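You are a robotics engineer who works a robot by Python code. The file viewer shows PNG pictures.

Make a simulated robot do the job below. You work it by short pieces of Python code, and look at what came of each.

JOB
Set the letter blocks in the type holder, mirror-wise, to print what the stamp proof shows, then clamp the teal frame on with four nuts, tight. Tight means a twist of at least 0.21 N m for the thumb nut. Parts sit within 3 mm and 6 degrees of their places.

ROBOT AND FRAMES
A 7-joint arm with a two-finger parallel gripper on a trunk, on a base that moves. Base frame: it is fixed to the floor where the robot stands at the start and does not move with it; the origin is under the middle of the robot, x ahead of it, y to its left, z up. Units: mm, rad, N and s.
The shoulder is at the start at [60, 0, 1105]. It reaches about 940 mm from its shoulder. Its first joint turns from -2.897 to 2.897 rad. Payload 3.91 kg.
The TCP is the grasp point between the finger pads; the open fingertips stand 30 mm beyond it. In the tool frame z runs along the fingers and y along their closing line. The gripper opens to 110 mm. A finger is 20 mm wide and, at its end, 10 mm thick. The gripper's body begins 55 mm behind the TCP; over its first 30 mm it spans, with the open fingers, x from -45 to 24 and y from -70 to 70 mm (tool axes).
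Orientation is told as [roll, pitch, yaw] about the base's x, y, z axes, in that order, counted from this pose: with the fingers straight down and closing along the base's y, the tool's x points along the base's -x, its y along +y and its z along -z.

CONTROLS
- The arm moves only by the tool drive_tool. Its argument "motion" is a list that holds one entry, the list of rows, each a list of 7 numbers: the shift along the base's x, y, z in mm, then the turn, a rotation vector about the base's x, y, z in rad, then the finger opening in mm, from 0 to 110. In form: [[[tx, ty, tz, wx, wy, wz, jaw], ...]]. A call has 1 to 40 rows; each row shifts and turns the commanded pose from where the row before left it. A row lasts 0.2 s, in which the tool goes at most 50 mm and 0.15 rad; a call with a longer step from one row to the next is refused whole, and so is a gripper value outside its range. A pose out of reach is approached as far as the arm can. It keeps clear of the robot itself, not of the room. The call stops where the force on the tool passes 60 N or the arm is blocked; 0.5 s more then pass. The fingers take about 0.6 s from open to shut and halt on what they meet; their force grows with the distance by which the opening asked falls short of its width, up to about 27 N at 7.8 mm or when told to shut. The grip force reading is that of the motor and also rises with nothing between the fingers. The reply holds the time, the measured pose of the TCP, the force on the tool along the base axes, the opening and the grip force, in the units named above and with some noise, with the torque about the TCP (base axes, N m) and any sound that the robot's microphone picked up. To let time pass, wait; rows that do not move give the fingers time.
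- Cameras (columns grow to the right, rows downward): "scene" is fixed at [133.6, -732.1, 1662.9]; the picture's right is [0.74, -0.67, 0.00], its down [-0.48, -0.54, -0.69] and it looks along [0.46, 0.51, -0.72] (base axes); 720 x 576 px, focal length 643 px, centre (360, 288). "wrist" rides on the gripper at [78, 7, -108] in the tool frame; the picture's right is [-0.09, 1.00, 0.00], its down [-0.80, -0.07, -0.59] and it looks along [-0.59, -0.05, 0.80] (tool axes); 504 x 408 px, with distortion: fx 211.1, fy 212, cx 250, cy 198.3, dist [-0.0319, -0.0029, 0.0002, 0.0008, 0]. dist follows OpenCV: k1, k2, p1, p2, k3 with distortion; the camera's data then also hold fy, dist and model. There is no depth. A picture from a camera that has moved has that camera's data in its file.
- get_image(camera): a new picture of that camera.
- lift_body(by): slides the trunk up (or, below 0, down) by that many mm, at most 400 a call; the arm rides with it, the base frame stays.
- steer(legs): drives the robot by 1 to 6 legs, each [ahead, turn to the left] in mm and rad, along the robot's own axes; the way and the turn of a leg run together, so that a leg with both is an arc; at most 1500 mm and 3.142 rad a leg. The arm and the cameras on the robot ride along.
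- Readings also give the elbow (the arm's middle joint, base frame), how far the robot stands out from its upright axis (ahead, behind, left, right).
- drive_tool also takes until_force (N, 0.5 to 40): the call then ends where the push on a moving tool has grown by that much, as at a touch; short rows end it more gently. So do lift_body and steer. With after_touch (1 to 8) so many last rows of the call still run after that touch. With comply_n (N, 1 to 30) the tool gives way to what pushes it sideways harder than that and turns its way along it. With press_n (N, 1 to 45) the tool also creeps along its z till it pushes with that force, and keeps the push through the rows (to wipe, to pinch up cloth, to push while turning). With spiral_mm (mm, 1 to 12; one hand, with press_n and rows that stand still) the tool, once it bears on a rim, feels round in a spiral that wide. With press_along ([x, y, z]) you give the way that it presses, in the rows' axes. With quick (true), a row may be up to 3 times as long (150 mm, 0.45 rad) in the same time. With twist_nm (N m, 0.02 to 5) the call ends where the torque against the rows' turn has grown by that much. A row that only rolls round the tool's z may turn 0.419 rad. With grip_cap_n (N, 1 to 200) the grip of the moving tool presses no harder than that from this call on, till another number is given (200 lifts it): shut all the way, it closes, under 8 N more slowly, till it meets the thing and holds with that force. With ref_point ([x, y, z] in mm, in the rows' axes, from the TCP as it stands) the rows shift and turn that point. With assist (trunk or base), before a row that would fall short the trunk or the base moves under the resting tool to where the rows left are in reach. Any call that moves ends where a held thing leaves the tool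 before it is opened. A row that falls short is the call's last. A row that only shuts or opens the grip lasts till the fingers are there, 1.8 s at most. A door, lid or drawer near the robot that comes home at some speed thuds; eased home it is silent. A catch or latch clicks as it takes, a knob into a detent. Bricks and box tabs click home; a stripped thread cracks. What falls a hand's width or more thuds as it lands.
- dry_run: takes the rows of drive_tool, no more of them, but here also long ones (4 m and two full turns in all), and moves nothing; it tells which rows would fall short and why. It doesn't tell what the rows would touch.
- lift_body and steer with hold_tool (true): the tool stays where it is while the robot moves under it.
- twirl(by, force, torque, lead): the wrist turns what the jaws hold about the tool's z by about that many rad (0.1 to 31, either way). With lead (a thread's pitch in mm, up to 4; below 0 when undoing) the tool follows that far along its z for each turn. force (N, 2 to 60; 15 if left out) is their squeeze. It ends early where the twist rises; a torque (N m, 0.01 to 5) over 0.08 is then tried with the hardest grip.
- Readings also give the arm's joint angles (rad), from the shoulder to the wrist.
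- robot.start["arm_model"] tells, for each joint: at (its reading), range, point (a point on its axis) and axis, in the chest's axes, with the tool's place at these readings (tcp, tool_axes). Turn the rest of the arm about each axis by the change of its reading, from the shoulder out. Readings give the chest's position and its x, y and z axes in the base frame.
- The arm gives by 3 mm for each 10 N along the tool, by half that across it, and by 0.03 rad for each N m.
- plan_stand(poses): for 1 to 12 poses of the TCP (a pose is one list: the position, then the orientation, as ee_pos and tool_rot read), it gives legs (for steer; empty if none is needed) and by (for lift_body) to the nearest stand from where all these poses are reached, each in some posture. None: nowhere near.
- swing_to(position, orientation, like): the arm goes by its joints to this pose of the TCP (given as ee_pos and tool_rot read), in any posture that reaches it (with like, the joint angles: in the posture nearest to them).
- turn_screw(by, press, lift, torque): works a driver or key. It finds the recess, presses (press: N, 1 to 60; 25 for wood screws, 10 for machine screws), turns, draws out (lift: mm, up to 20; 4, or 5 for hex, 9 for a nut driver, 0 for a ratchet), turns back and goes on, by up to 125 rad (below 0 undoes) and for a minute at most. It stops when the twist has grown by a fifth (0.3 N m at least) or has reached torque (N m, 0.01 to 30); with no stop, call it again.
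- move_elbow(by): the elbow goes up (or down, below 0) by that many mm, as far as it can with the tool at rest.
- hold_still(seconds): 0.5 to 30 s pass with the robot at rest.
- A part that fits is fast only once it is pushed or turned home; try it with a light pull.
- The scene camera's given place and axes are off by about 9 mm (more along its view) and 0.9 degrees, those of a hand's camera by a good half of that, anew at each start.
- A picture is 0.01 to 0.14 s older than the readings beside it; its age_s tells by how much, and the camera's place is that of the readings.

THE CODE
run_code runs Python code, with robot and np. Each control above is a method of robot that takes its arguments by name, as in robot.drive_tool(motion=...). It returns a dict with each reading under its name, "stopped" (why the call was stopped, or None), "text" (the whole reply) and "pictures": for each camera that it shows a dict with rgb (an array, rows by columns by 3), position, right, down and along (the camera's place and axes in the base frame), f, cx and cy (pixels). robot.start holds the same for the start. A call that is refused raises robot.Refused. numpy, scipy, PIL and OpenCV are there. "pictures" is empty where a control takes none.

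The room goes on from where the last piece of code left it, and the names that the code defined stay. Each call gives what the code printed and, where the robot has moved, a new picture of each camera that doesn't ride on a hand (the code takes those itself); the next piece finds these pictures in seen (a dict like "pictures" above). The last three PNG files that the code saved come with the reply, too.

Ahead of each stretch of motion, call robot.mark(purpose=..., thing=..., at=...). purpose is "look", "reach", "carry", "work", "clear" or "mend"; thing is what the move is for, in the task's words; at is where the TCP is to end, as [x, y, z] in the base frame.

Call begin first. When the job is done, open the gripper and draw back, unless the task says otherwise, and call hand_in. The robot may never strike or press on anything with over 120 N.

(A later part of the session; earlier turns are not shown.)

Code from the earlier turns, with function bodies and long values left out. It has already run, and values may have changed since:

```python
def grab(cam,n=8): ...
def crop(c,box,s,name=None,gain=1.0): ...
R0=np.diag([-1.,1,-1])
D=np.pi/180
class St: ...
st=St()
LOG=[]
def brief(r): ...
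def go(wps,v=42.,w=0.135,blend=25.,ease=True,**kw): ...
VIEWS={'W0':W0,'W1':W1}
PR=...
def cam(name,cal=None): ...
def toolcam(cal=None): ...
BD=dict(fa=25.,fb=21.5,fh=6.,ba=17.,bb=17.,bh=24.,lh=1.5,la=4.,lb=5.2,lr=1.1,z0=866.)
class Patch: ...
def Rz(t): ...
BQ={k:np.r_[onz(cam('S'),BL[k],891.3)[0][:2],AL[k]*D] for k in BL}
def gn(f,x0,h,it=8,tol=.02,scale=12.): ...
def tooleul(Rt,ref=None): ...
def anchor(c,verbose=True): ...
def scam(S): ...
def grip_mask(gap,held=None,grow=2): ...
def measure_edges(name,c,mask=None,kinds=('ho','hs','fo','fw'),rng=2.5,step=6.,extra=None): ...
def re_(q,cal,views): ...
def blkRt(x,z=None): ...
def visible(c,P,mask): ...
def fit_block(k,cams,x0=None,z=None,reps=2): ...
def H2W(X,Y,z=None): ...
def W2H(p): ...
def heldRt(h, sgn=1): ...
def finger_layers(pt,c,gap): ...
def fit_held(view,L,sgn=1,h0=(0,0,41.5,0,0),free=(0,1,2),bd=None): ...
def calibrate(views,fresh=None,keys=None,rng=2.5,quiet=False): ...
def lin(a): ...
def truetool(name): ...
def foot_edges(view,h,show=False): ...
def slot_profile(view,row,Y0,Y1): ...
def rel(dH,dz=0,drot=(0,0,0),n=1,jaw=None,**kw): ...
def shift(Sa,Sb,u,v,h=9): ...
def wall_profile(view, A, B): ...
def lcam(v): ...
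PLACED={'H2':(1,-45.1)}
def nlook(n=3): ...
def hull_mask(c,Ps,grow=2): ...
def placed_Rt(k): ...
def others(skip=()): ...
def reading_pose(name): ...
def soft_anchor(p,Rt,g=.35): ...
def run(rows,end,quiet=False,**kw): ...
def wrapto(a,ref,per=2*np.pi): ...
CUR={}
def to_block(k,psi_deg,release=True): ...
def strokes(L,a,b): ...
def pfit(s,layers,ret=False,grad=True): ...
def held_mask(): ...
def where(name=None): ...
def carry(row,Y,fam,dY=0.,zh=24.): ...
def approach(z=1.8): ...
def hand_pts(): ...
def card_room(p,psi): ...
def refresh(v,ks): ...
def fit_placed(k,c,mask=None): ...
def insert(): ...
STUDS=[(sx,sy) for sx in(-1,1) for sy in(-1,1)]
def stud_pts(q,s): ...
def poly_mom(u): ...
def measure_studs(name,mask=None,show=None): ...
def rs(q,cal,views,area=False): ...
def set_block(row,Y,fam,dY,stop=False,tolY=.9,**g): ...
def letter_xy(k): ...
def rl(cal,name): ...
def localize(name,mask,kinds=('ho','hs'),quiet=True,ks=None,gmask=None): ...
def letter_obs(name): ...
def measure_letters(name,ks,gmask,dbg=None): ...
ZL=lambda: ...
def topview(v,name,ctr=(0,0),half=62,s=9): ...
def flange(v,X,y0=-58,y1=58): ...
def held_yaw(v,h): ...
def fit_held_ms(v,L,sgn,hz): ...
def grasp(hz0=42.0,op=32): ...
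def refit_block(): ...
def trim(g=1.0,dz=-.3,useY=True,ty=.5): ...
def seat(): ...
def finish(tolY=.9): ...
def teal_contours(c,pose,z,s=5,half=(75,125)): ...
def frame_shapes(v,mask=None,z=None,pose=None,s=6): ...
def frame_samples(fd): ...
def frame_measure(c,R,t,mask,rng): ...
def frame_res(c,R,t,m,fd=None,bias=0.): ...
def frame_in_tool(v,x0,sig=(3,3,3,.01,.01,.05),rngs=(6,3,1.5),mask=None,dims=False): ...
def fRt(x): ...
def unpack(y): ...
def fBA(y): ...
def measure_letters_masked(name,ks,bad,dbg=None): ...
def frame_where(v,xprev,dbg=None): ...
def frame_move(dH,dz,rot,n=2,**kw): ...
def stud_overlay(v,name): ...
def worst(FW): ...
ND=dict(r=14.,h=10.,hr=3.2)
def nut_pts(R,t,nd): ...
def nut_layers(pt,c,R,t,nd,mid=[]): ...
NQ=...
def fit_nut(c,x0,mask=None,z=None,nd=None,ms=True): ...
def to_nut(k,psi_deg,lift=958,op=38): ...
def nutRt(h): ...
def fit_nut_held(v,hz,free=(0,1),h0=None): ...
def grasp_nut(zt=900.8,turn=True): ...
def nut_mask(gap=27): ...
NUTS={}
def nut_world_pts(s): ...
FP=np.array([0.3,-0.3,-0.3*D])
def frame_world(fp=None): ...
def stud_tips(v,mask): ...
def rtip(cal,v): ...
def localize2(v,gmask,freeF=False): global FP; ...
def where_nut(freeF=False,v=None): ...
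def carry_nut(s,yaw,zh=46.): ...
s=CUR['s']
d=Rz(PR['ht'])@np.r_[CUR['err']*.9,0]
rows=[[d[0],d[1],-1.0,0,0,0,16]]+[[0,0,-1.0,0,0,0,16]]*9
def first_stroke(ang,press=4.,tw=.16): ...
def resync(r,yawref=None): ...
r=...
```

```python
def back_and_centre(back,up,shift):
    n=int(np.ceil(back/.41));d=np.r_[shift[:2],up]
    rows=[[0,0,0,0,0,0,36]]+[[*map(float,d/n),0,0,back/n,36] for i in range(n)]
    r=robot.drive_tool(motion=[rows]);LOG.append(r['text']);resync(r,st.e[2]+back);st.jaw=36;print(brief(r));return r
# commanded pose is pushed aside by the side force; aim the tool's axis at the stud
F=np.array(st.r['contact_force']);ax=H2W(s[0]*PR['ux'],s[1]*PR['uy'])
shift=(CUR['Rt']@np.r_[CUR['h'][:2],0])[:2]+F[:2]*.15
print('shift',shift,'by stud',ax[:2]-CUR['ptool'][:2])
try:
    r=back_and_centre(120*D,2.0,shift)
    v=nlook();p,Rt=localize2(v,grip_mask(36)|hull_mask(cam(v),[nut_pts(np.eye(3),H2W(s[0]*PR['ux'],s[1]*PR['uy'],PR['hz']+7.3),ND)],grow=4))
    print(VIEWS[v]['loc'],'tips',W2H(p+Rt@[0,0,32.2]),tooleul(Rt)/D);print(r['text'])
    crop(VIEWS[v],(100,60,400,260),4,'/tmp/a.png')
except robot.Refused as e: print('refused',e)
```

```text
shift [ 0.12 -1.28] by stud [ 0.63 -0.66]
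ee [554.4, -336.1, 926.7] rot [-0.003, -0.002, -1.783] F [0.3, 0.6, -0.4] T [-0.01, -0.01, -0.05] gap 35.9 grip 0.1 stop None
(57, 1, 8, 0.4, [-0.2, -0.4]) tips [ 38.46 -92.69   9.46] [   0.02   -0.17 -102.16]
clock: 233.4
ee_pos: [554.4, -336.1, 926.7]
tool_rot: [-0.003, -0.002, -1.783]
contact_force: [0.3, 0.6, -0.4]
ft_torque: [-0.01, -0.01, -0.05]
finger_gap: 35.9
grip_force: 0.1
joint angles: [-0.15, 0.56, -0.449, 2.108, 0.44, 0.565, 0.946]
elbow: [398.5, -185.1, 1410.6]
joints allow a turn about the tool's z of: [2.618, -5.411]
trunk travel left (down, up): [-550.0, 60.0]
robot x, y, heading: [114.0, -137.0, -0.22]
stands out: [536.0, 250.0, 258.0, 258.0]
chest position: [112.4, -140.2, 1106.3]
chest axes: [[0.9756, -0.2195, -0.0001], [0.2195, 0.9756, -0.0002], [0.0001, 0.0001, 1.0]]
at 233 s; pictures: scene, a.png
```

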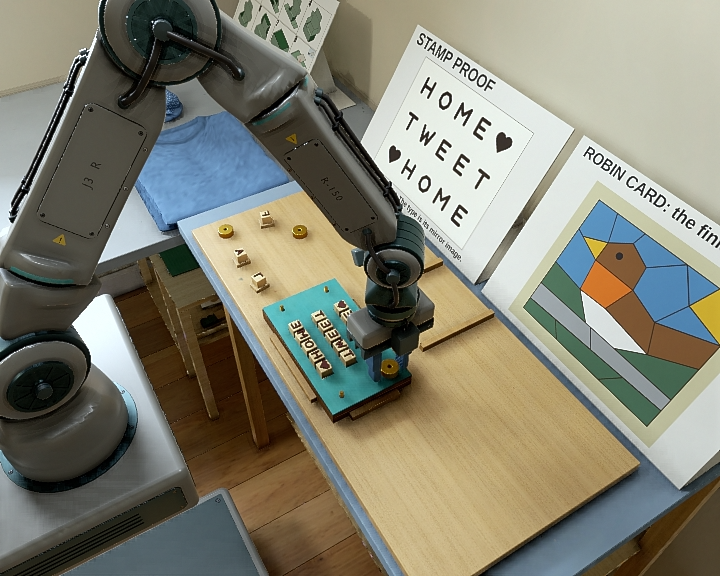

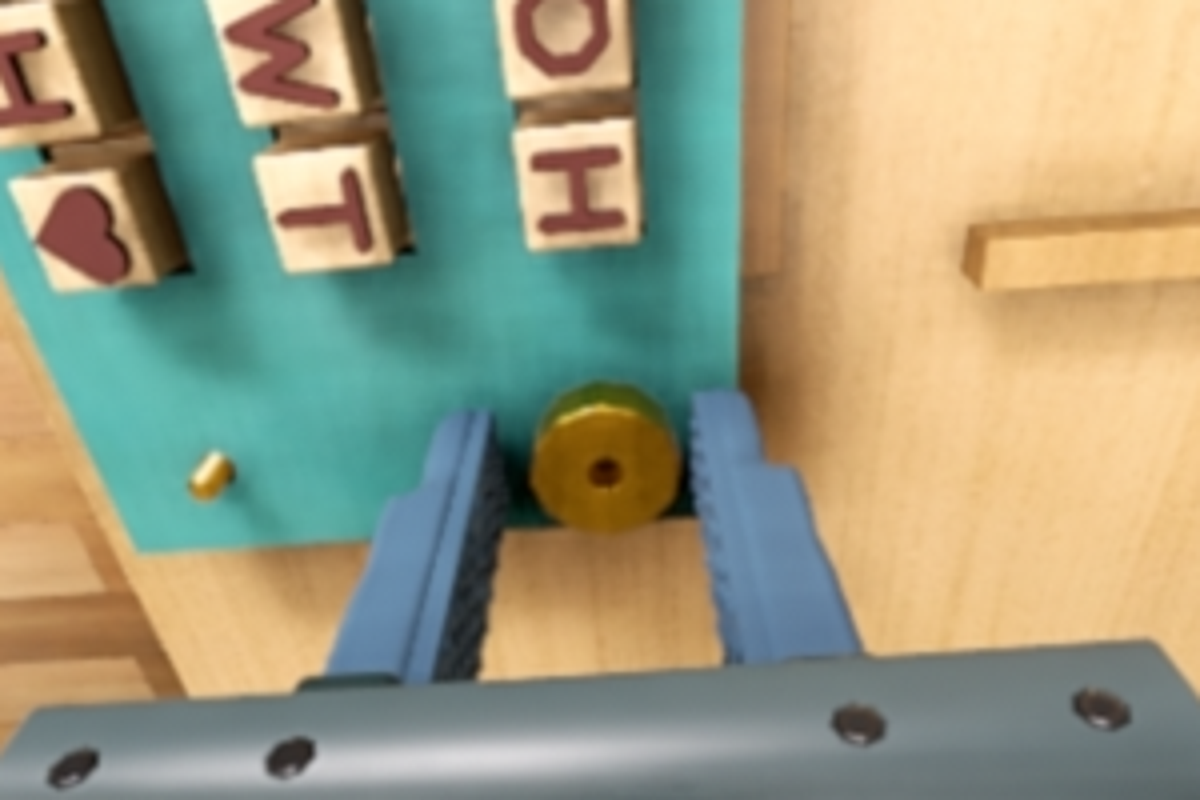

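```python
def nut_in_tool(v,h0):
    h,e,it=fit_nut_held(v,h0[2],(0,1),h0);h3,e3,it3=fit_nut_held(v,h0[2],(0,1,2),h);return h,e,h3,e3,it
def nut_in_tool(v,h0):
    c=toolcam();c['rgb']=VIEWS[v]['rgb'];gap=VIEWS[v]['r']['finger_gap'];out=[]
    h=np.array(h0,float)
    for free in ([0,1,3],[0,1,2,3]):
        for rep in range(3):
            pt=Patch(c,nut_pts(*nutRt(h),ND),pad=3,ss=3);FL=finger_layers(pt,c,gap)
            def f(y):
                hh=h.copy();hh[free]=y;return pt.fit(nut_layers(pt,c,*nutRt(hh),ND,FL))
            y,e=gn(f,h[free],np.array([.1,.1,.1,.02])[free]);h[free]=y
        out.append((h.copy(),round(e,1)))
    return out
q=Rt.T@(H2W(s[0]*PR['ux'],s[1]*PR['uy'],PR['hz']+7.3)-p);print('expected',q)
print(nut_in_tool(v,np.r_[q,0]))
for vv in ['W124','W125','W126','W127','W128']:
    print(vv,nut_in_tool(vv,CUR['h']))
```

```text
expected [-1.99  1.42 34.37]
[(array([-1.73,  1.28, 34.37,  0.25]), 13.7), (array([-0.91,  1.37, 32.89,  0.25]), 13.7)]
W124 [(array([ 1.03,  0.28, 33.4 ,  0.2 ]), 11.6), (array([ 1.25,  0.31, 33.04,  0.21]), 11.7)]
W125 [(array([ 0.74,  0.12, 33.4 ,  0.18]), 15.5), (array([-1.16, -0.15, 37.18,  0.19]), 14.6)]
W126 [(array([ 0.94,  0.21, 33.4 ,  0.2 ]), 12.7), (array([ 0.03,  0.08, 35.02,  0.19]), 12.7)]
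W127 [(array([ 1.02,  0.24, 33.4 ,  0.2 ]), 11.0), (array([ 0.71,  0.2 , 33.95,  0.2 ]), 11.0)]
W128 [(array([ 1.14, -0.35, 33.4 ,  0.2 ]), 14.6), (array([ 0.07, -0.42, 35.29,  0.2 ]), 14.3)]
at 233 s; pictures: none, as the robot has not moved
```

```python
d=Rt@np.array([-1.75,1.35,0])+[0,0,1.2]
r=robot.drive_tool(motion=[[[*map(float,d),0,0,0,32],[0,0,0,0,0,0,22]]]);LOG.append(r['text']);print(brief(r))
r=robot.twirl(by=25,force=15,torque=0.30,lead=1.6);LOG.append(r['text']);print(r['text'])
resync(r);st.jaw=r['finger_gap'];print(st.e/D)
def check_nut(s,zb):
    gap=st.r['finger_gap'];v=nlook();reading_pose(v)
    p,Rt=localize2(v,grip_mask(gap)|hull_mask(cam(v),[nut_pts(np.eye(3),H2W(s[0]*PR['ux'],s[1]*PR['uy'],PR['hz']+zb),ND)],grow=5))
    q=Rt.T@(H2W(s[0]*PR['ux'],s[1]*PR['uy'],PR['hz']+zb)-p)
    print(v,VIEWS[v]['loc'],'tips',W2H(p+Rt@[0,0,32.2]),tooleul(Rt)/D,'expected',q);o=nut_in_tool(v,np.r_[q,.2]);print(o)
    # height of the nut with its axis held on the stud
    c=cam(v);best=[]
    for t0 in (0,10*D,20*D):
        y=np.array([zb,t0]);A=H2W(s[0]*PR['ux'],s[1]*PR['uy'],0)
        for rep in range(3):
            pt=Patch(c,nut_pts(Rz(y[1]),A+[0,0,PR['hz']+y[0]],ND),pad=3,ss=3,mask=grip_mask(gap,grow=1))
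            y,e=gn(lambda y:pt.fit(nut_layers(pt,c,Rz(y[1]),A+[0,0,PR['hz']+y[0]],ND)),y,[.1,.02])
        best.append((e,y))
    e,y=min(best,key=lambda t:t[0]);print('nut bottom z',round(y[0],2),'angle',round(y[1]/D%30,1),'rms',round(e,1))
    crop(VIEWS[v],(100,60,400,260),4,'/tmp/a.png');return v,p,Rt,y
v,p,Rt,y=check_nut(s,4.2)
```

```text
ee [557.5, -339.4, 927.6] rot [-0.004, 0.0, -1.782] F [-1.9, 1.4, 0.0] T [0.04, -0.02, 0.0] gap 27.2 grip 16.3 stop None
clock: 300.9
ee_pos: [557.6, -339.3, 925.0]
tool_rot: [0.005, -0.009, 2.229]
contact_force: [-0.4, 0.4, 0.5]
mean force: [-0.2, 0.12, -0.05]
ft_torque: [0.0, -0.03, 0.0]
finger_gap: 42.1
grip_force: 0.0
joint angles: [-0.51, 0.759, -0.932, 2.093, 0.906, 0.777, 2.824]
elbow: [445.4, -101.5, 1366.3]
trunk travel left (down, up): [-550.0, 60.0]
robot x, y, heading: [114.0, -137.0, -0.22]
stands out: [560.0, 250.0, 258.0, 258.0]
chest position: [112.4, -140.3, 1106.3]
chest axes: [[0.9756, -0.2193, -0.0001], [0.2193, 0.9756, -0.0001], [0.0001, 0.0001, 1.0]]
fingers rolled: 21.118
strokes: 8
Traceback (most recent call last):
  File "code96", line 5, in <module>
    resync(r);st.jaw=r['finger_gap'];print(st.e/D)
    ~~~~~~^^^
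  File "code93", line 12, in resync
    room=r["joints allow a turn about the tool's z of"]
         ~^^^^^^^^^^^^^^^^^^^^^^^^^^^^^^^^^^^^^^^^^^^^^
KeyError: "joints allow a turn about the tool's z of"
at 301 s; pictures: scene
```

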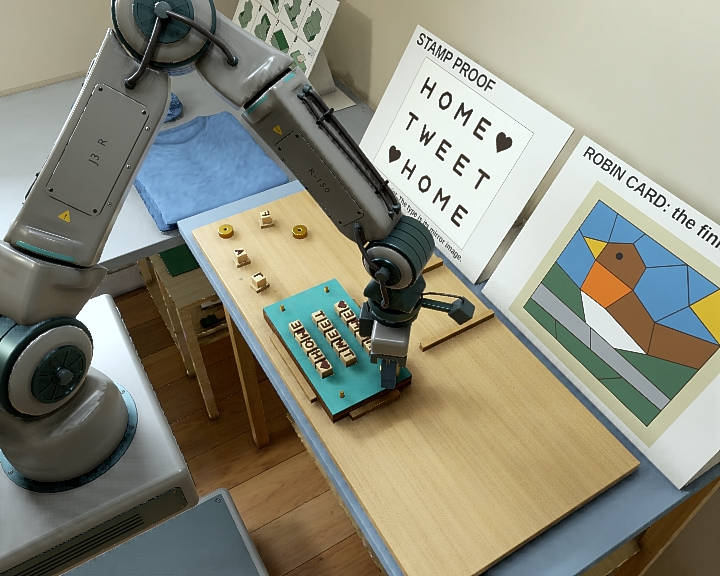

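```python
print({k:v for k,v in r.items() if k not in('text','pictures')})
def resync(r,yawref=None):
    st.r=r;st.p=np.array(r['ee_pos'],float);st.last_ee=st.p.copy();e=np.array(r['tool_rot'],float)
    j7=r['joint angles'][6]
    e[2]=wrapto(e[2],(-0.62-j7*1.2) if yawref is None else yawref);st.e=e
resync(r);st.jaw=r['finger_gap'];print(st.e/D)
def check_nut(s,zb):
    gap=st.r['finger_gap'];v=nlook();reading_pose(v)
    p,Rt=localize2(v,grip_mask(gap)|hull_mask(cam(v),[nut_pts(np.eye(3),H2W(s[0]*PR['ux'],s[1]*PR['uy'],PR['hz']+zb),ND)],grow=5))
    q=Rt.T@(H2W(s[0]*PR['ux'],s[1]*PR['uy'],PR['hz']+zb)-p)
    print(v,VIEWS[v]['loc'],'tips',W2H(p+Rt@[0,0,32.2]),tooleul(Rt)/D,'expected',q);o=nut_in_tool(v,np.r_[q,.2]);print(o)
    # height of the nut with its axis held on the stud
    c=cam(v);best=[]
    for t0 in (0,10*D,20*D):
        y=np.array([zb,t0]);A=H2W(s[0]*PR['ux'],s[1]*PR['uy'],0)
        for rep in range(3):
            pt=Patch(c,nut_pts(Rz(y[1]),A+[0,0,PR['hz']+y[0]],ND),pad=3,ss=3,mask=grip_mask(gap,grow=1))
            y,e=gn(lambda y:pt.fit(nut_layers(pt,c,Rz(y[1]),A+[0,0,PR['hz']+y[0]],ND)),y,[.1,.02])
        best.append((e,y))
    e,y=min(best,key=lambda t:t[0]);print('nut bottom z',round(y[0],2),'angle',round(y[1]/D%30,1),'rms',round(e,1))
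    crop(VIEWS[v],(100,60,400,260),4,'/tmp/a.png');return v,p,Rt,y
v,p,Rt,y=check_nut(s,4.2)
c,_=grab('scene',8);crop(c,(330,320,440,420),8,'/tmp/b.png')
```

```text
{'stopped': None, 'clock': 300.9, 'ee_pos': [557.6, -339.3, 925.0], 'tool_rot': [0.005, -0.009, 2.229], 'contact_force': [-0.4, 0.4, 0.5], 'mean force': [-0.2, 0.12, -0.05], 'ft_torque': [0.0, -0.03, 0.0], 'finger_gap': 42.1, 'grip_force': 0.0, 'joint angles': [-0.51, 0.759, -0.932, 2.093, 0.906, 0.777, 2.824], 'elbow': [445.4, -101.5, 1366.3], 'trunk travel left (down, up)': [-550.0, 60.0], 'robot x, y, heading': [114.0, -137.0, -0.22], 'stands out': [560.0, 250.0, 258.0, 258.0], 'chest position': [112.4, -140.3, 1106.3], 'chest axes': [[0.9756, -0.2193, -0.0001], [0.2193, 0.9756, -0.0001], [0.0001, 0.0001, 1.0]], 'fingers rolled': 21.118, 'strokes': 8}
[   0.29   -0.52 -232.29]
W130 (14, 0, 0, 0.66, []) tips [ 40.95 -95.49   6.27] [  0.3   -0.44 127.77] expected [-1.31  0.07 34.28]
[(array([-1.07, -0.04, 34.28,  0.18]), 18.1), (array([-2.67, -0.22, 37.23,  0.18]), 17.4)]
nut bottom z 3.56 angle 27.7 rms 17.9
at 301 s; pictures: a.png, b.png
```

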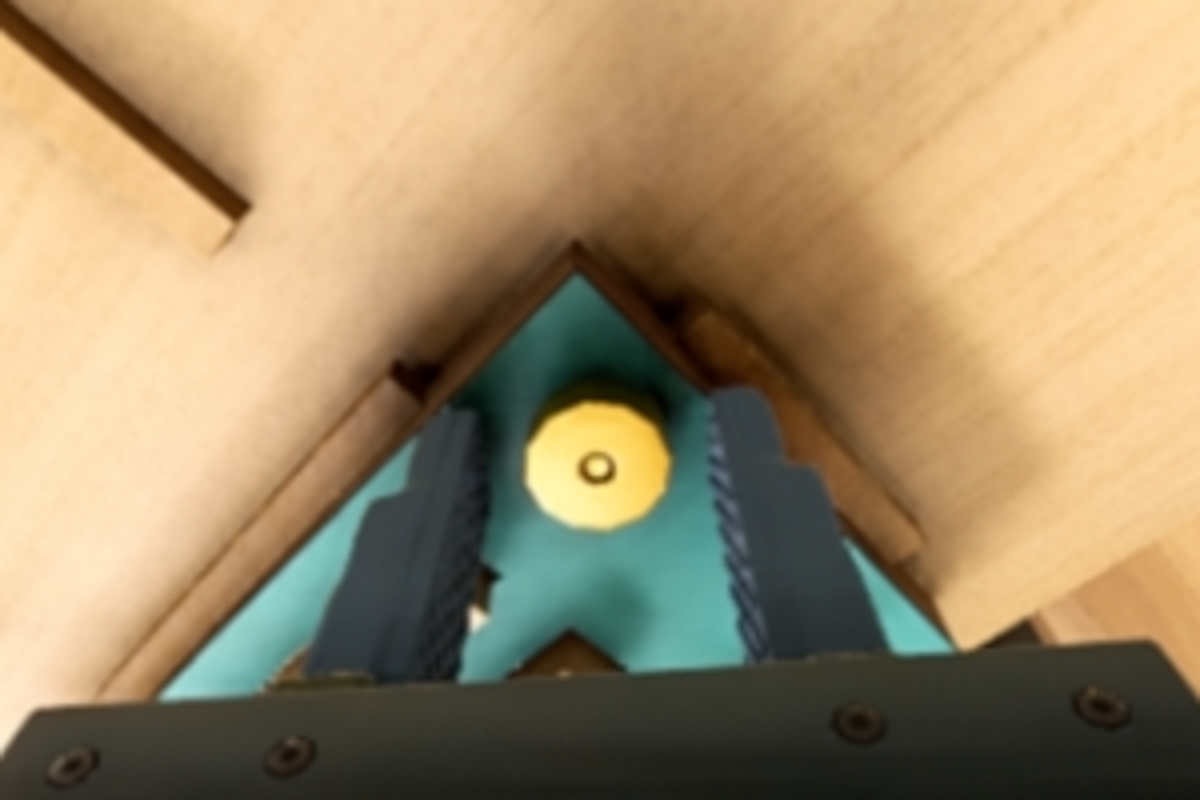

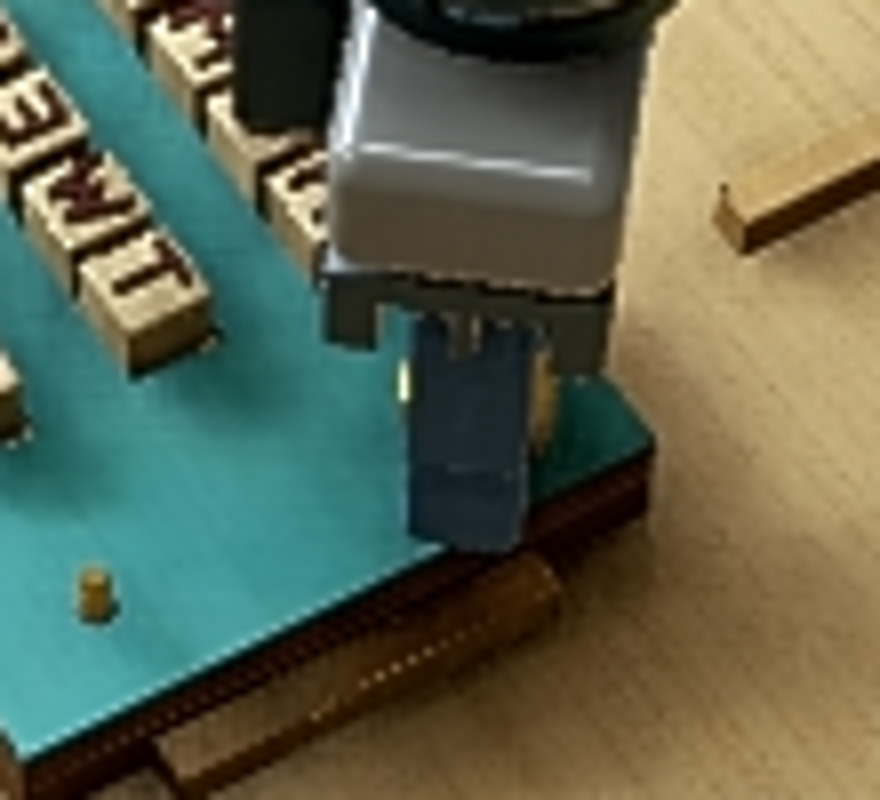

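```python
r=robot.twirl(by=9,force=27,torque=0.30,lead=1.0);LOG.append(r['text']);print(r['text'])
print({k:v for k,v in r.items() if k not in('text','pictures')})
resync(r);st.jaw=r['finger_gap'];print(st.e/D)
v,p,Rt,y=check_nut(s,3.9)
```

```text
clock: 317.9
ee_pos: [556.4, -338.4, 925.6]
tool_rot: [-0.005, 0.011, -1.266]
contact_force: [-0.4, 0.7, 0.2]
mean force: [-0.06, 0.03, 0.01]
ft_torque: [0.03, 0.02, -0.01]
finger_gap: 41.4
grip_force: 0.0
joint angles: [0.005, 0.543, -0.272, 2.093, 0.276, 0.55, 0.567]
elbow: [389.8, -212.0, 1411.4]
trunk travel left (down, up): [-550.0, 60.0]
robot x, y, heading: [114.0, -137.0, -0.22]
stands out: [539.0, 250.0, 258.0, 258.0]
chest position: [112.4, -140.3, 1106.3]
chest axes: [[0.9756, -0.2194, -0.0001], [0.2194, 0.9756, 0.0], [0.0001, 0.0, 1.0]]
fingers rolled: 0.192
strokes: 2
stopped: the twist at the wrist rose to the torque asked for
{'stopped': 'the twist at the wrist rose to the torque asked for', 'clock': 317.9, 'ee_pos': [556.4, -338.4, 925.6], 'tool_rot': [-0.005, 0.011, -1.266], 'contact_force': [-0.4, 0.7, 0.2], 'mean force': [-0.06, 0.03, 0.01], 'ft_torque': [0.03, 0.02, -0.01], 'finger_gap': 41.4, 'grip_force': 0.0, 'joint angles': [0.005, 0.543, -0.272, 2.093, 0.276, 0.55, 0.567], 'elbow': [389.8, -212.0, 1411.4], 'trunk travel left (down, up)': [-550.0, 60.0], 'robot x, y, heading': [114.0, -137.0, -0.22], 'stands out': [539.0, 250.0, 258.0, 258.0], 'chest position': [112.4, -140.3, 1106.3], 'chest axes': [[0.9756, -0.2194, -0.0001], [0.2194, 0.9756, 0.0], [0.0001, 0.0, 1.0]], 'fingers rolled': 0.192, 'strokes': 2}
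[ -0.29   0.63 -72.54]
W131 (54, 1, 6, 0.47, [0.1, -0.2]) tips [ 39.97 -94.87   7.43] [ -0.21   0.51 -72.43] expected [ 0.17  0.03 35.74]
[(array([ 0.59, -0.13, 35.74,  0.43]), 12.6), (array([ 0.59, -0.13, 35.74,  0.43]), 12.6)]
nut bottom z 3.41 angle 22.5 rms 12.5
at 318 s; pictures: scene, a.png
```

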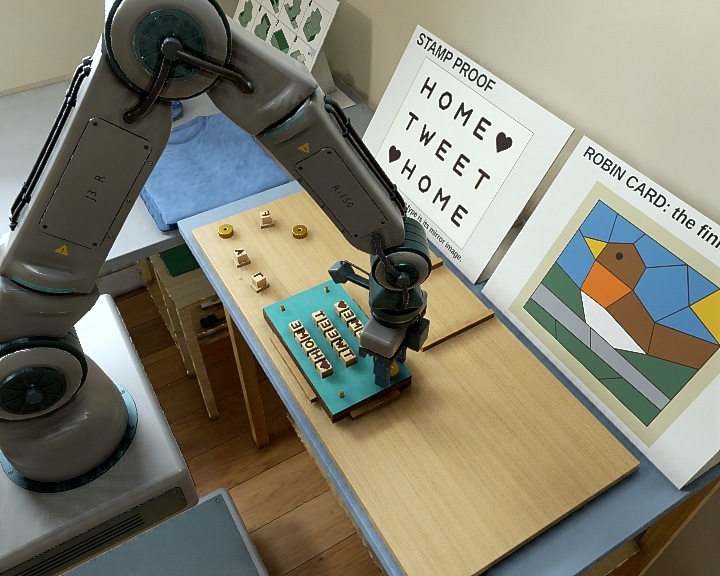

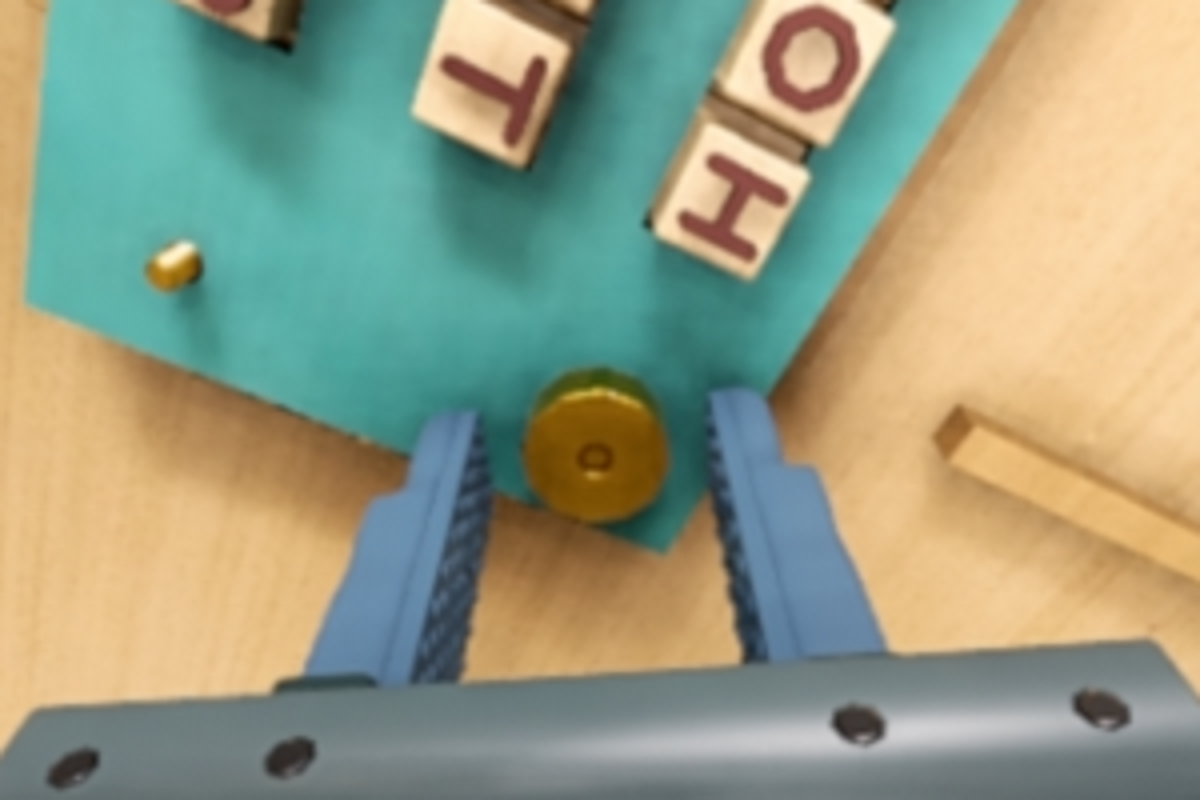

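```python
NUTS[(1,-1)]=3.6
for k in 'ABC':
    x=NQ[k];print(k,x[:2],round(x[2]/D%30,1),[(a,card_room(np.r_[x[:2],901],a*D)) for a in range(-60,150,30)])
for s_ in STUDS: print(s_,H2W(s_[0]*PR['ux'],s_[1]*PR['uy']))
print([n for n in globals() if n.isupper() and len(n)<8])
try:
    print({k:np.round(v,1) for k,v in BQ.items() if k not in PLACED})
except Exception as e: print(e)
c,_=grab('scene',8);crop(c,(180,160,400,330),5,'/tmp/b.png')
```

```text
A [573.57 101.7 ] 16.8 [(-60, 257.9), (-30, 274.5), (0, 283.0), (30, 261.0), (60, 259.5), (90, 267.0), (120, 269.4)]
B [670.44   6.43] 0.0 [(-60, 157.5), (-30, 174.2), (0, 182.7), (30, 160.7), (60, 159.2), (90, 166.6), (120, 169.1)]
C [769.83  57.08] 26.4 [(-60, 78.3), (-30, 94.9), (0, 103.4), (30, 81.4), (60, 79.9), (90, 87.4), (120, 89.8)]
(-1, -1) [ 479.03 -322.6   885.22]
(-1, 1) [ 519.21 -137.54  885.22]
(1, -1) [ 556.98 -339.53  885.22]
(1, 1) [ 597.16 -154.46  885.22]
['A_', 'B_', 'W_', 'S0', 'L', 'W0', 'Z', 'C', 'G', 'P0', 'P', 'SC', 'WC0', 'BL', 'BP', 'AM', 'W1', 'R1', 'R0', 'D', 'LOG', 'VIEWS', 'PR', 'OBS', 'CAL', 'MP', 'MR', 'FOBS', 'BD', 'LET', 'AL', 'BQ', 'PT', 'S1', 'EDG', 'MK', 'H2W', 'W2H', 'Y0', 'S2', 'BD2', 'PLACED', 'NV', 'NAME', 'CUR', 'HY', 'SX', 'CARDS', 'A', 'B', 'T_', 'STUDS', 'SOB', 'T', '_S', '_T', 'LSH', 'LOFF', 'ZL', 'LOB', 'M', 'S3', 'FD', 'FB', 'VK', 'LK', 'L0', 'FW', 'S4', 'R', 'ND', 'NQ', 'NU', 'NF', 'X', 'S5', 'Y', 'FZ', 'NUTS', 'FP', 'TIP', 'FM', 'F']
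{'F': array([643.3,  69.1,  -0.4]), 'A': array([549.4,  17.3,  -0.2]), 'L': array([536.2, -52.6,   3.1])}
at 318 s; pictures: b.png
```

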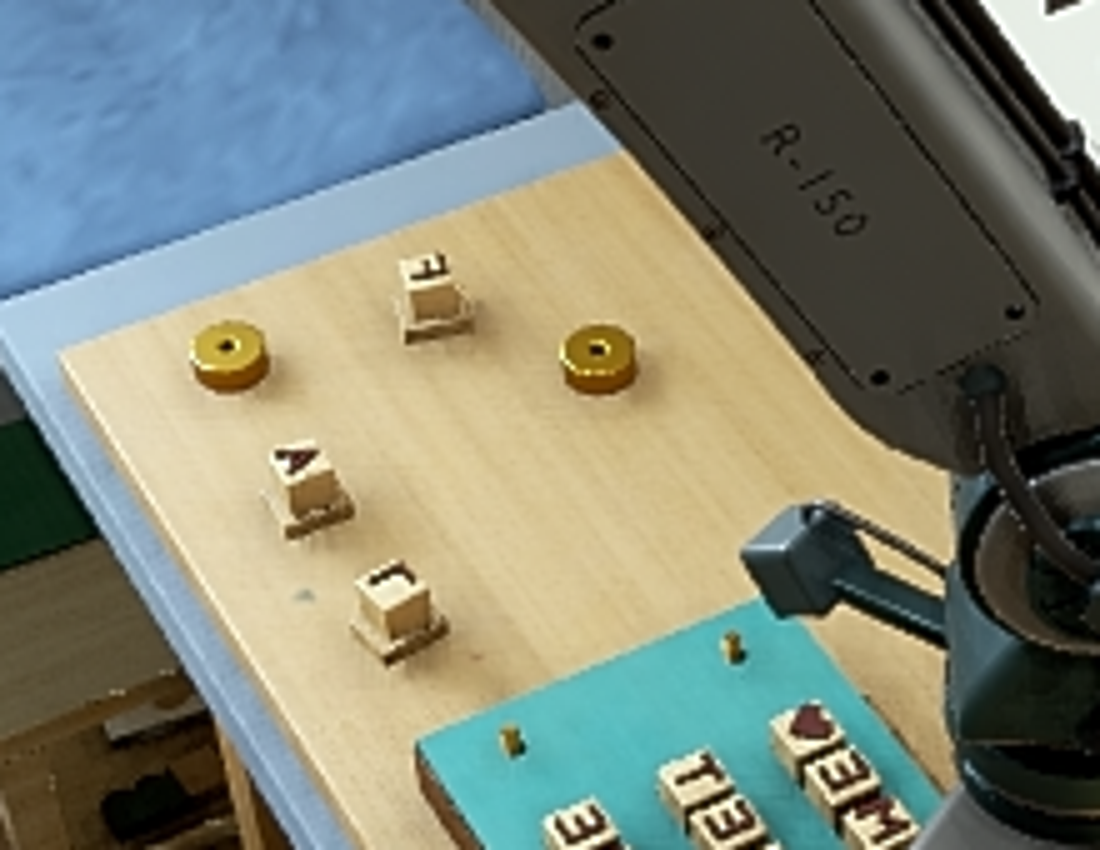

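```python
st.e[:2]=[-0.005,0.011]
v=to_nut('B',0)
print(CUR['x'],CUR['ppre'],CUR['epre']/D)
q=CUR['ppre'];Rt=reading_pose(v)[1];print('nut in tool',Rt.T@(np.r_[CUR['x'][:2],BD['z0']]-q))
crop(VIEWS[v],(100,40,400,260),4,'/tmp/a.png')
```

```text
ee [669.2, 6.1, 921.8] rot [0.002, 0.001, 0.001] F [0.1, 0.5, 0.3] T [0.0, 0.02, 0.02] gap 39.0 grip 0.1 stop None
B W132 fit [671.71   6.97] moved [1.27 0.54] 1.1 rms 10.2 psi 0.0 True
[671.71   6.97   0.02] [670.24   6.09 921.01] [0.15 0.04 0.15]
nut in tool [-1.51  0.72 56.11]
at 321 s; pictures: scene, a.png
```

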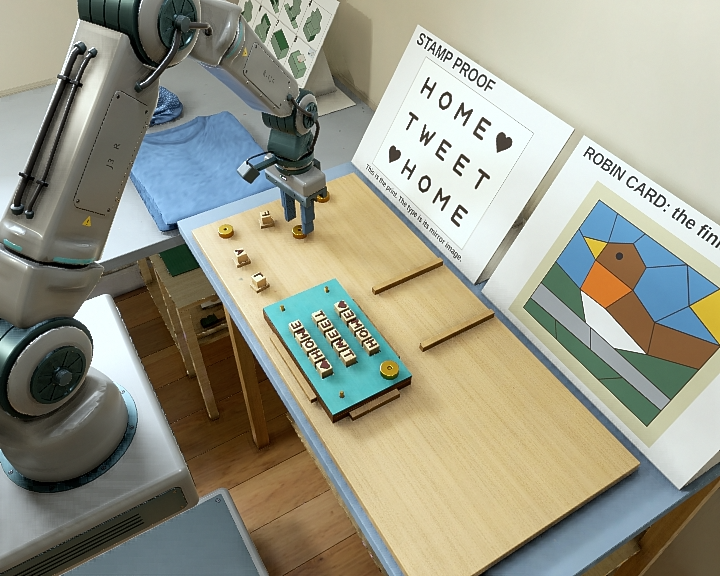

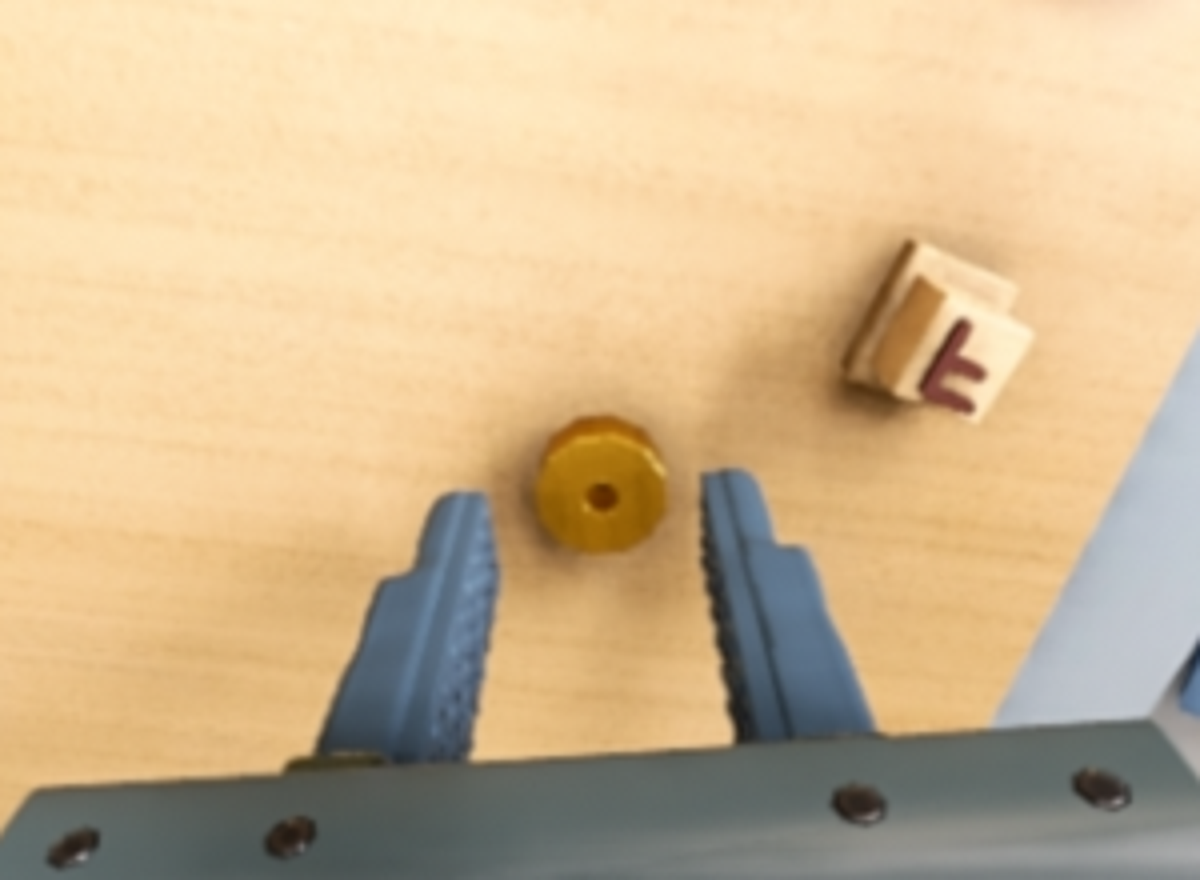

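```python
grasp_nut(zt=901.6)
print(st.r['ee_pos'],reading_pose(CUR['gv'])[0])
print(nut_in_tool(CUR['gv'],np.r_[CUR['h'][:3],.2]))
crop(VIEWS[CUR['gv']],(170,100,330,230),6,'/tmp/a.png')
```

```text
ee [672.9, 5.8, 901.6] rot [0.002, 0.0, 0.009] F [0.0, 0.1, 0.2] T [0.01, -0.01, 0.03] gap 39.0 grip 0.0 stop None
  ee [672.6, 5.7, 901.7] rot [0.002, 0.0, 0.009] F [0.0, -0.9, -1.2] T [-0.03, -0.03, -0.02] gap 26.4 grip 26.9 stop None
 held [ 0.62 -0.05 36.23  0.  ] 12.5 z free [ 0.72 -0.11 36.    0.  ]
[672.6, 5.7, 901.7] [673.48   5.69 901.93]
[(array([ 0.61, -0.07, 36.23,  0.01]), 12.5), (array([ 0.66, -0.06, 36.14,  0.01]), 12.5)]
at 323 s; pictures: scene, a.png
```

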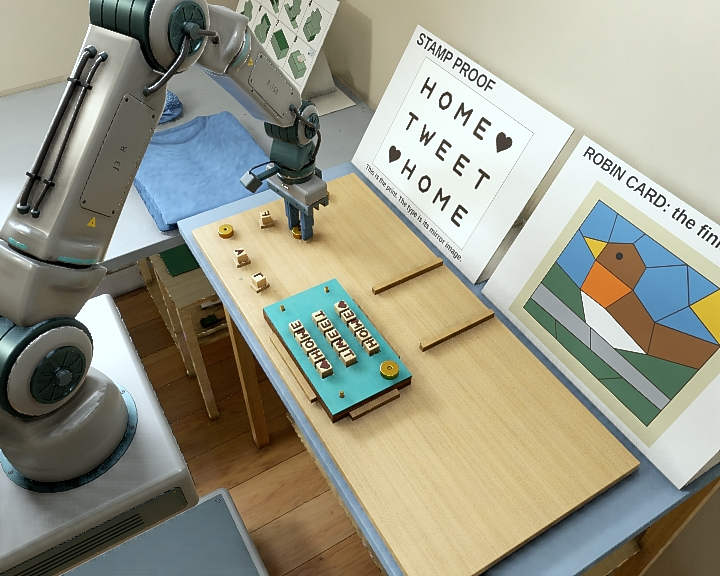

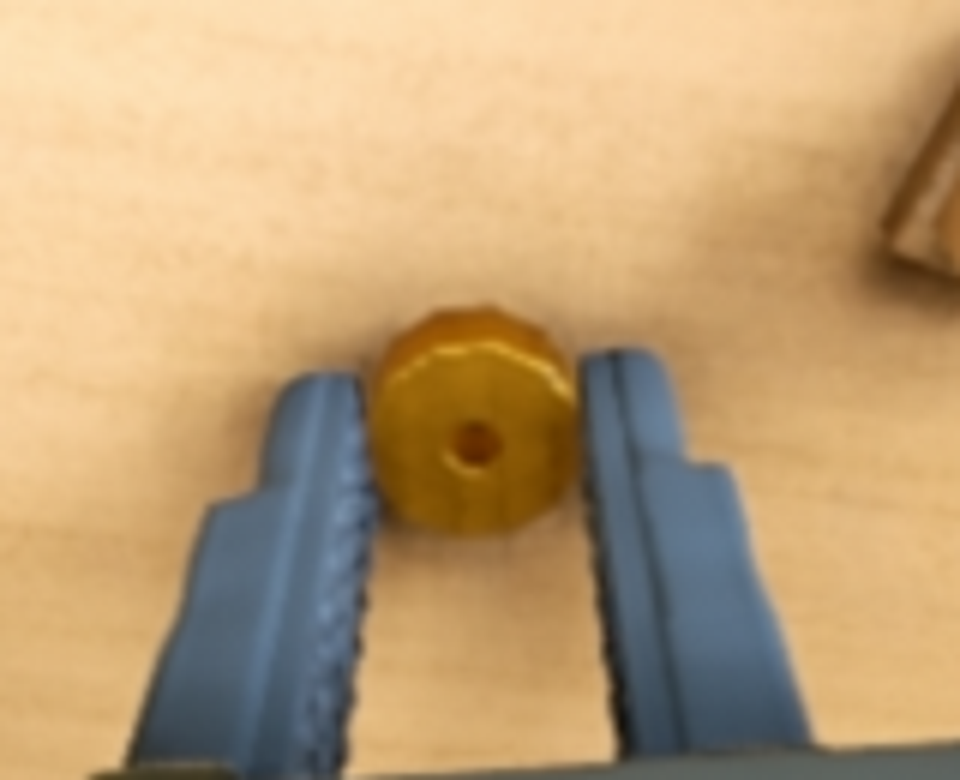

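```python
carry_nut((-1,1),77.75*D,zh=22.)
print(nut_in_tool(CUR['v'],np.r_[CUR['h'][:3],0.]))
crop(VIEWS[CUR['v']],(60,0,440,260),3,'/tmp/a.png')
```

```text
ee [520.3, -137.8, 942.9] rot [0.0, -0.003, 1.356] F [0.6, 0.7, 0.6] T [0.0, -0.02, -0.02] gap 26.3 grip 26.9 stop None
  W134 (60, 1, 9, 0.51, [0.2, -0.1]) nut bottom [-39.    91.42  21.27] to go [-0.88  3.27] tool [ 0.01 -0.26 77.82]
[ 0.52 -0.95] -0.1979342324475619
[(array([ 0.37, -0.01, 36.23,  0.01]), 14.0), (array([-0.58, -0.15, 38.16,  0.01]), 13.8)]
at 326 s; pictures: scene, a.png
```

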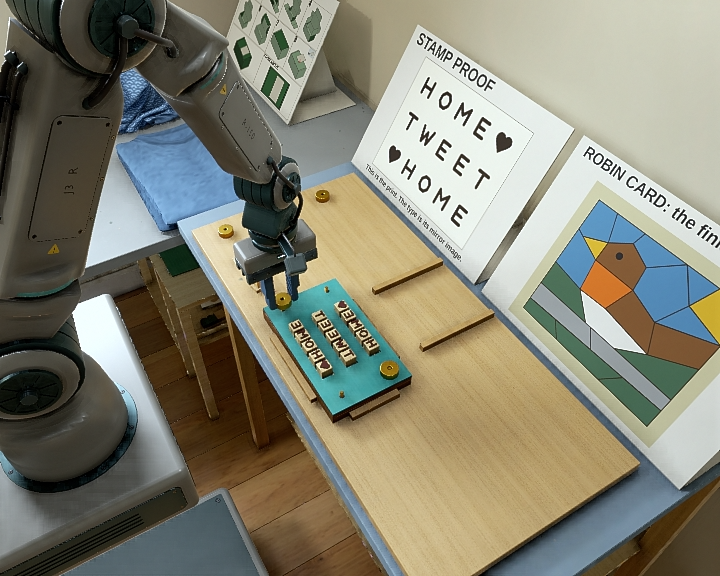

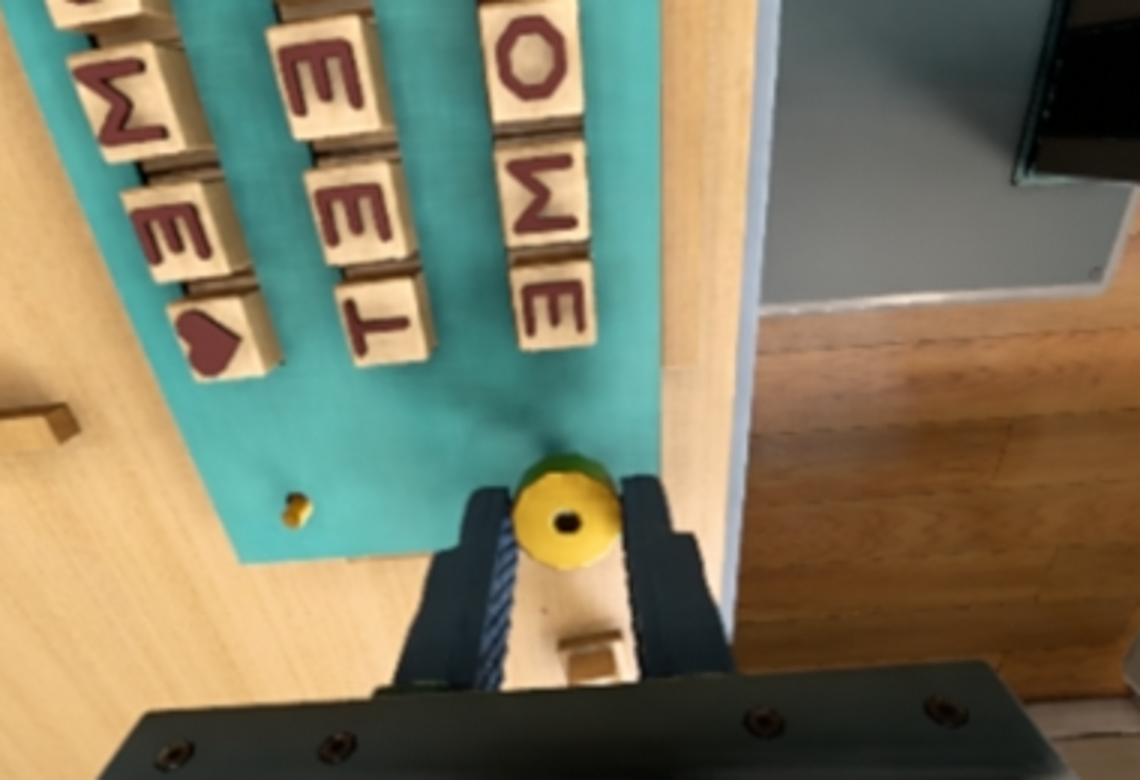

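```python
def over_tip(z=15.3):
    tgt=st.p+Rz(PR['ht'])@np.r_[CUR['err'],z-CUR['b'][2]]
    mid=np.r_[tgt[:2],.5*(st.p[2]+tgt[2])]
    r=go([(mid,st.e,16),(tgt,st.e,16)],v=4,blend=2,until_force=5);assert r['stopped'] is None
    p,Rt=where_nut(True);print(FP[:2],FP[2]/D)
    print(nut_in_tool(CUR['v'],np.r_[CUR['h'][:3],0.]))
    crop(VIEWS[CUR['v']],(100,80,400,260),4,'/tmp/a.png')
over_tip()
```

```text
ee [520.5, -134.2, 935.3] rot [-0.002, -0.004, 1.354] F [0.1, -0.3, -1.3] T [0.03, 0.02, 0.01] gap 26.3 grip 27.3 stop None
  W135 (59, 1, 7, 0.53, [0.2, -0.1]) nut bottom [-39.26  95.74  15.2 ] to go [-0.62 -1.05] tool [ 0.03 -0.17 77.66]
[ 0.53 -1.15] -0.2198820460818259
[(array([ 0.41,  0.02, 36.23,  0.01]), 14.8), (array([-0.44, -0.1 , 37.92,  0.02]), 14.7)]
at 327 s; pictures: scene, a.png
```

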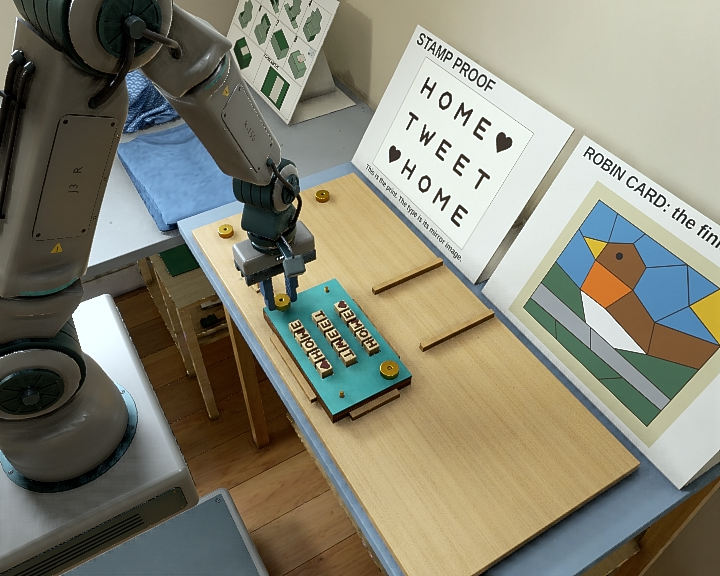

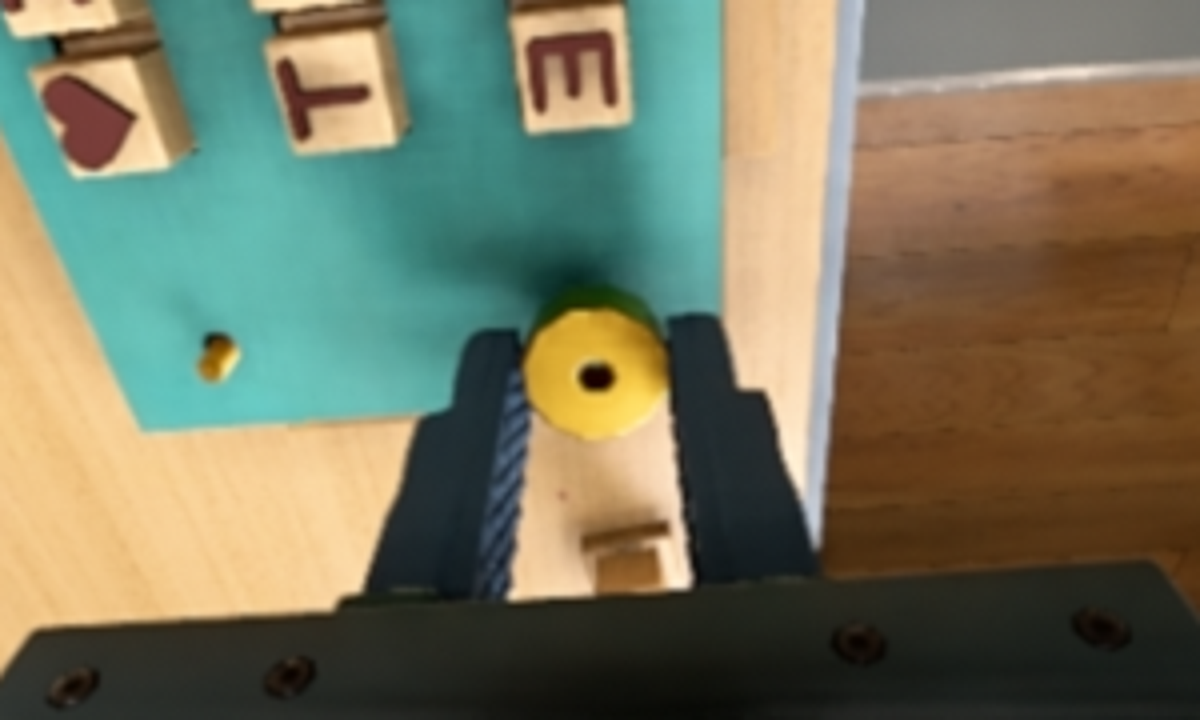

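```python
def seat(err,g=.95):
    d=Rz(PR['ht'])@np.r_[np.array(err)*g,0]
    rows=[[d[0],d[1],-.6,0,0,0,16]]+[[0,0,-1.0,0,0,0,16]]*9
    r=run([list(map(float,x)) for x in rows],np.r_[st.p+d+[0,0,-9.6],st.e],until_force=3)
    p,Rt=where_nut()
    print(nut_in_tool(CUR['v'],np.r_[CUR['h'][:3],0.]))
    crop(VIEWS[CUR['v']],(170,100,330,230),6,'/tmp/a.png');return r
r=seat([-.62,-1.15])
```

```text
ee [518.1, -134.9, 929.7] rot [-0.001, -0.004, 1.354] F [0.0, 0.0, 0.3] T [0.01, 0.03, 0.02] gap 26.3 grip 26.9 stop stopped in row 10: the force on the tool changed by as much as was asked;
  W136 (58, 1, 7, 0.44, [0.1, 0.0]) nut bottom [-40.09  94.95   7.84] to go [ 0.21 -0.26] tool [ 0.06 -0.23 77.48]
[(array([ 0.5 ,  0.03, 36.23,  0.02]), 15.1), (array([-0.19, -0.06, 37.57,  0.01]), 15.1)]
at 330 s; pictures: scene, a.png
```

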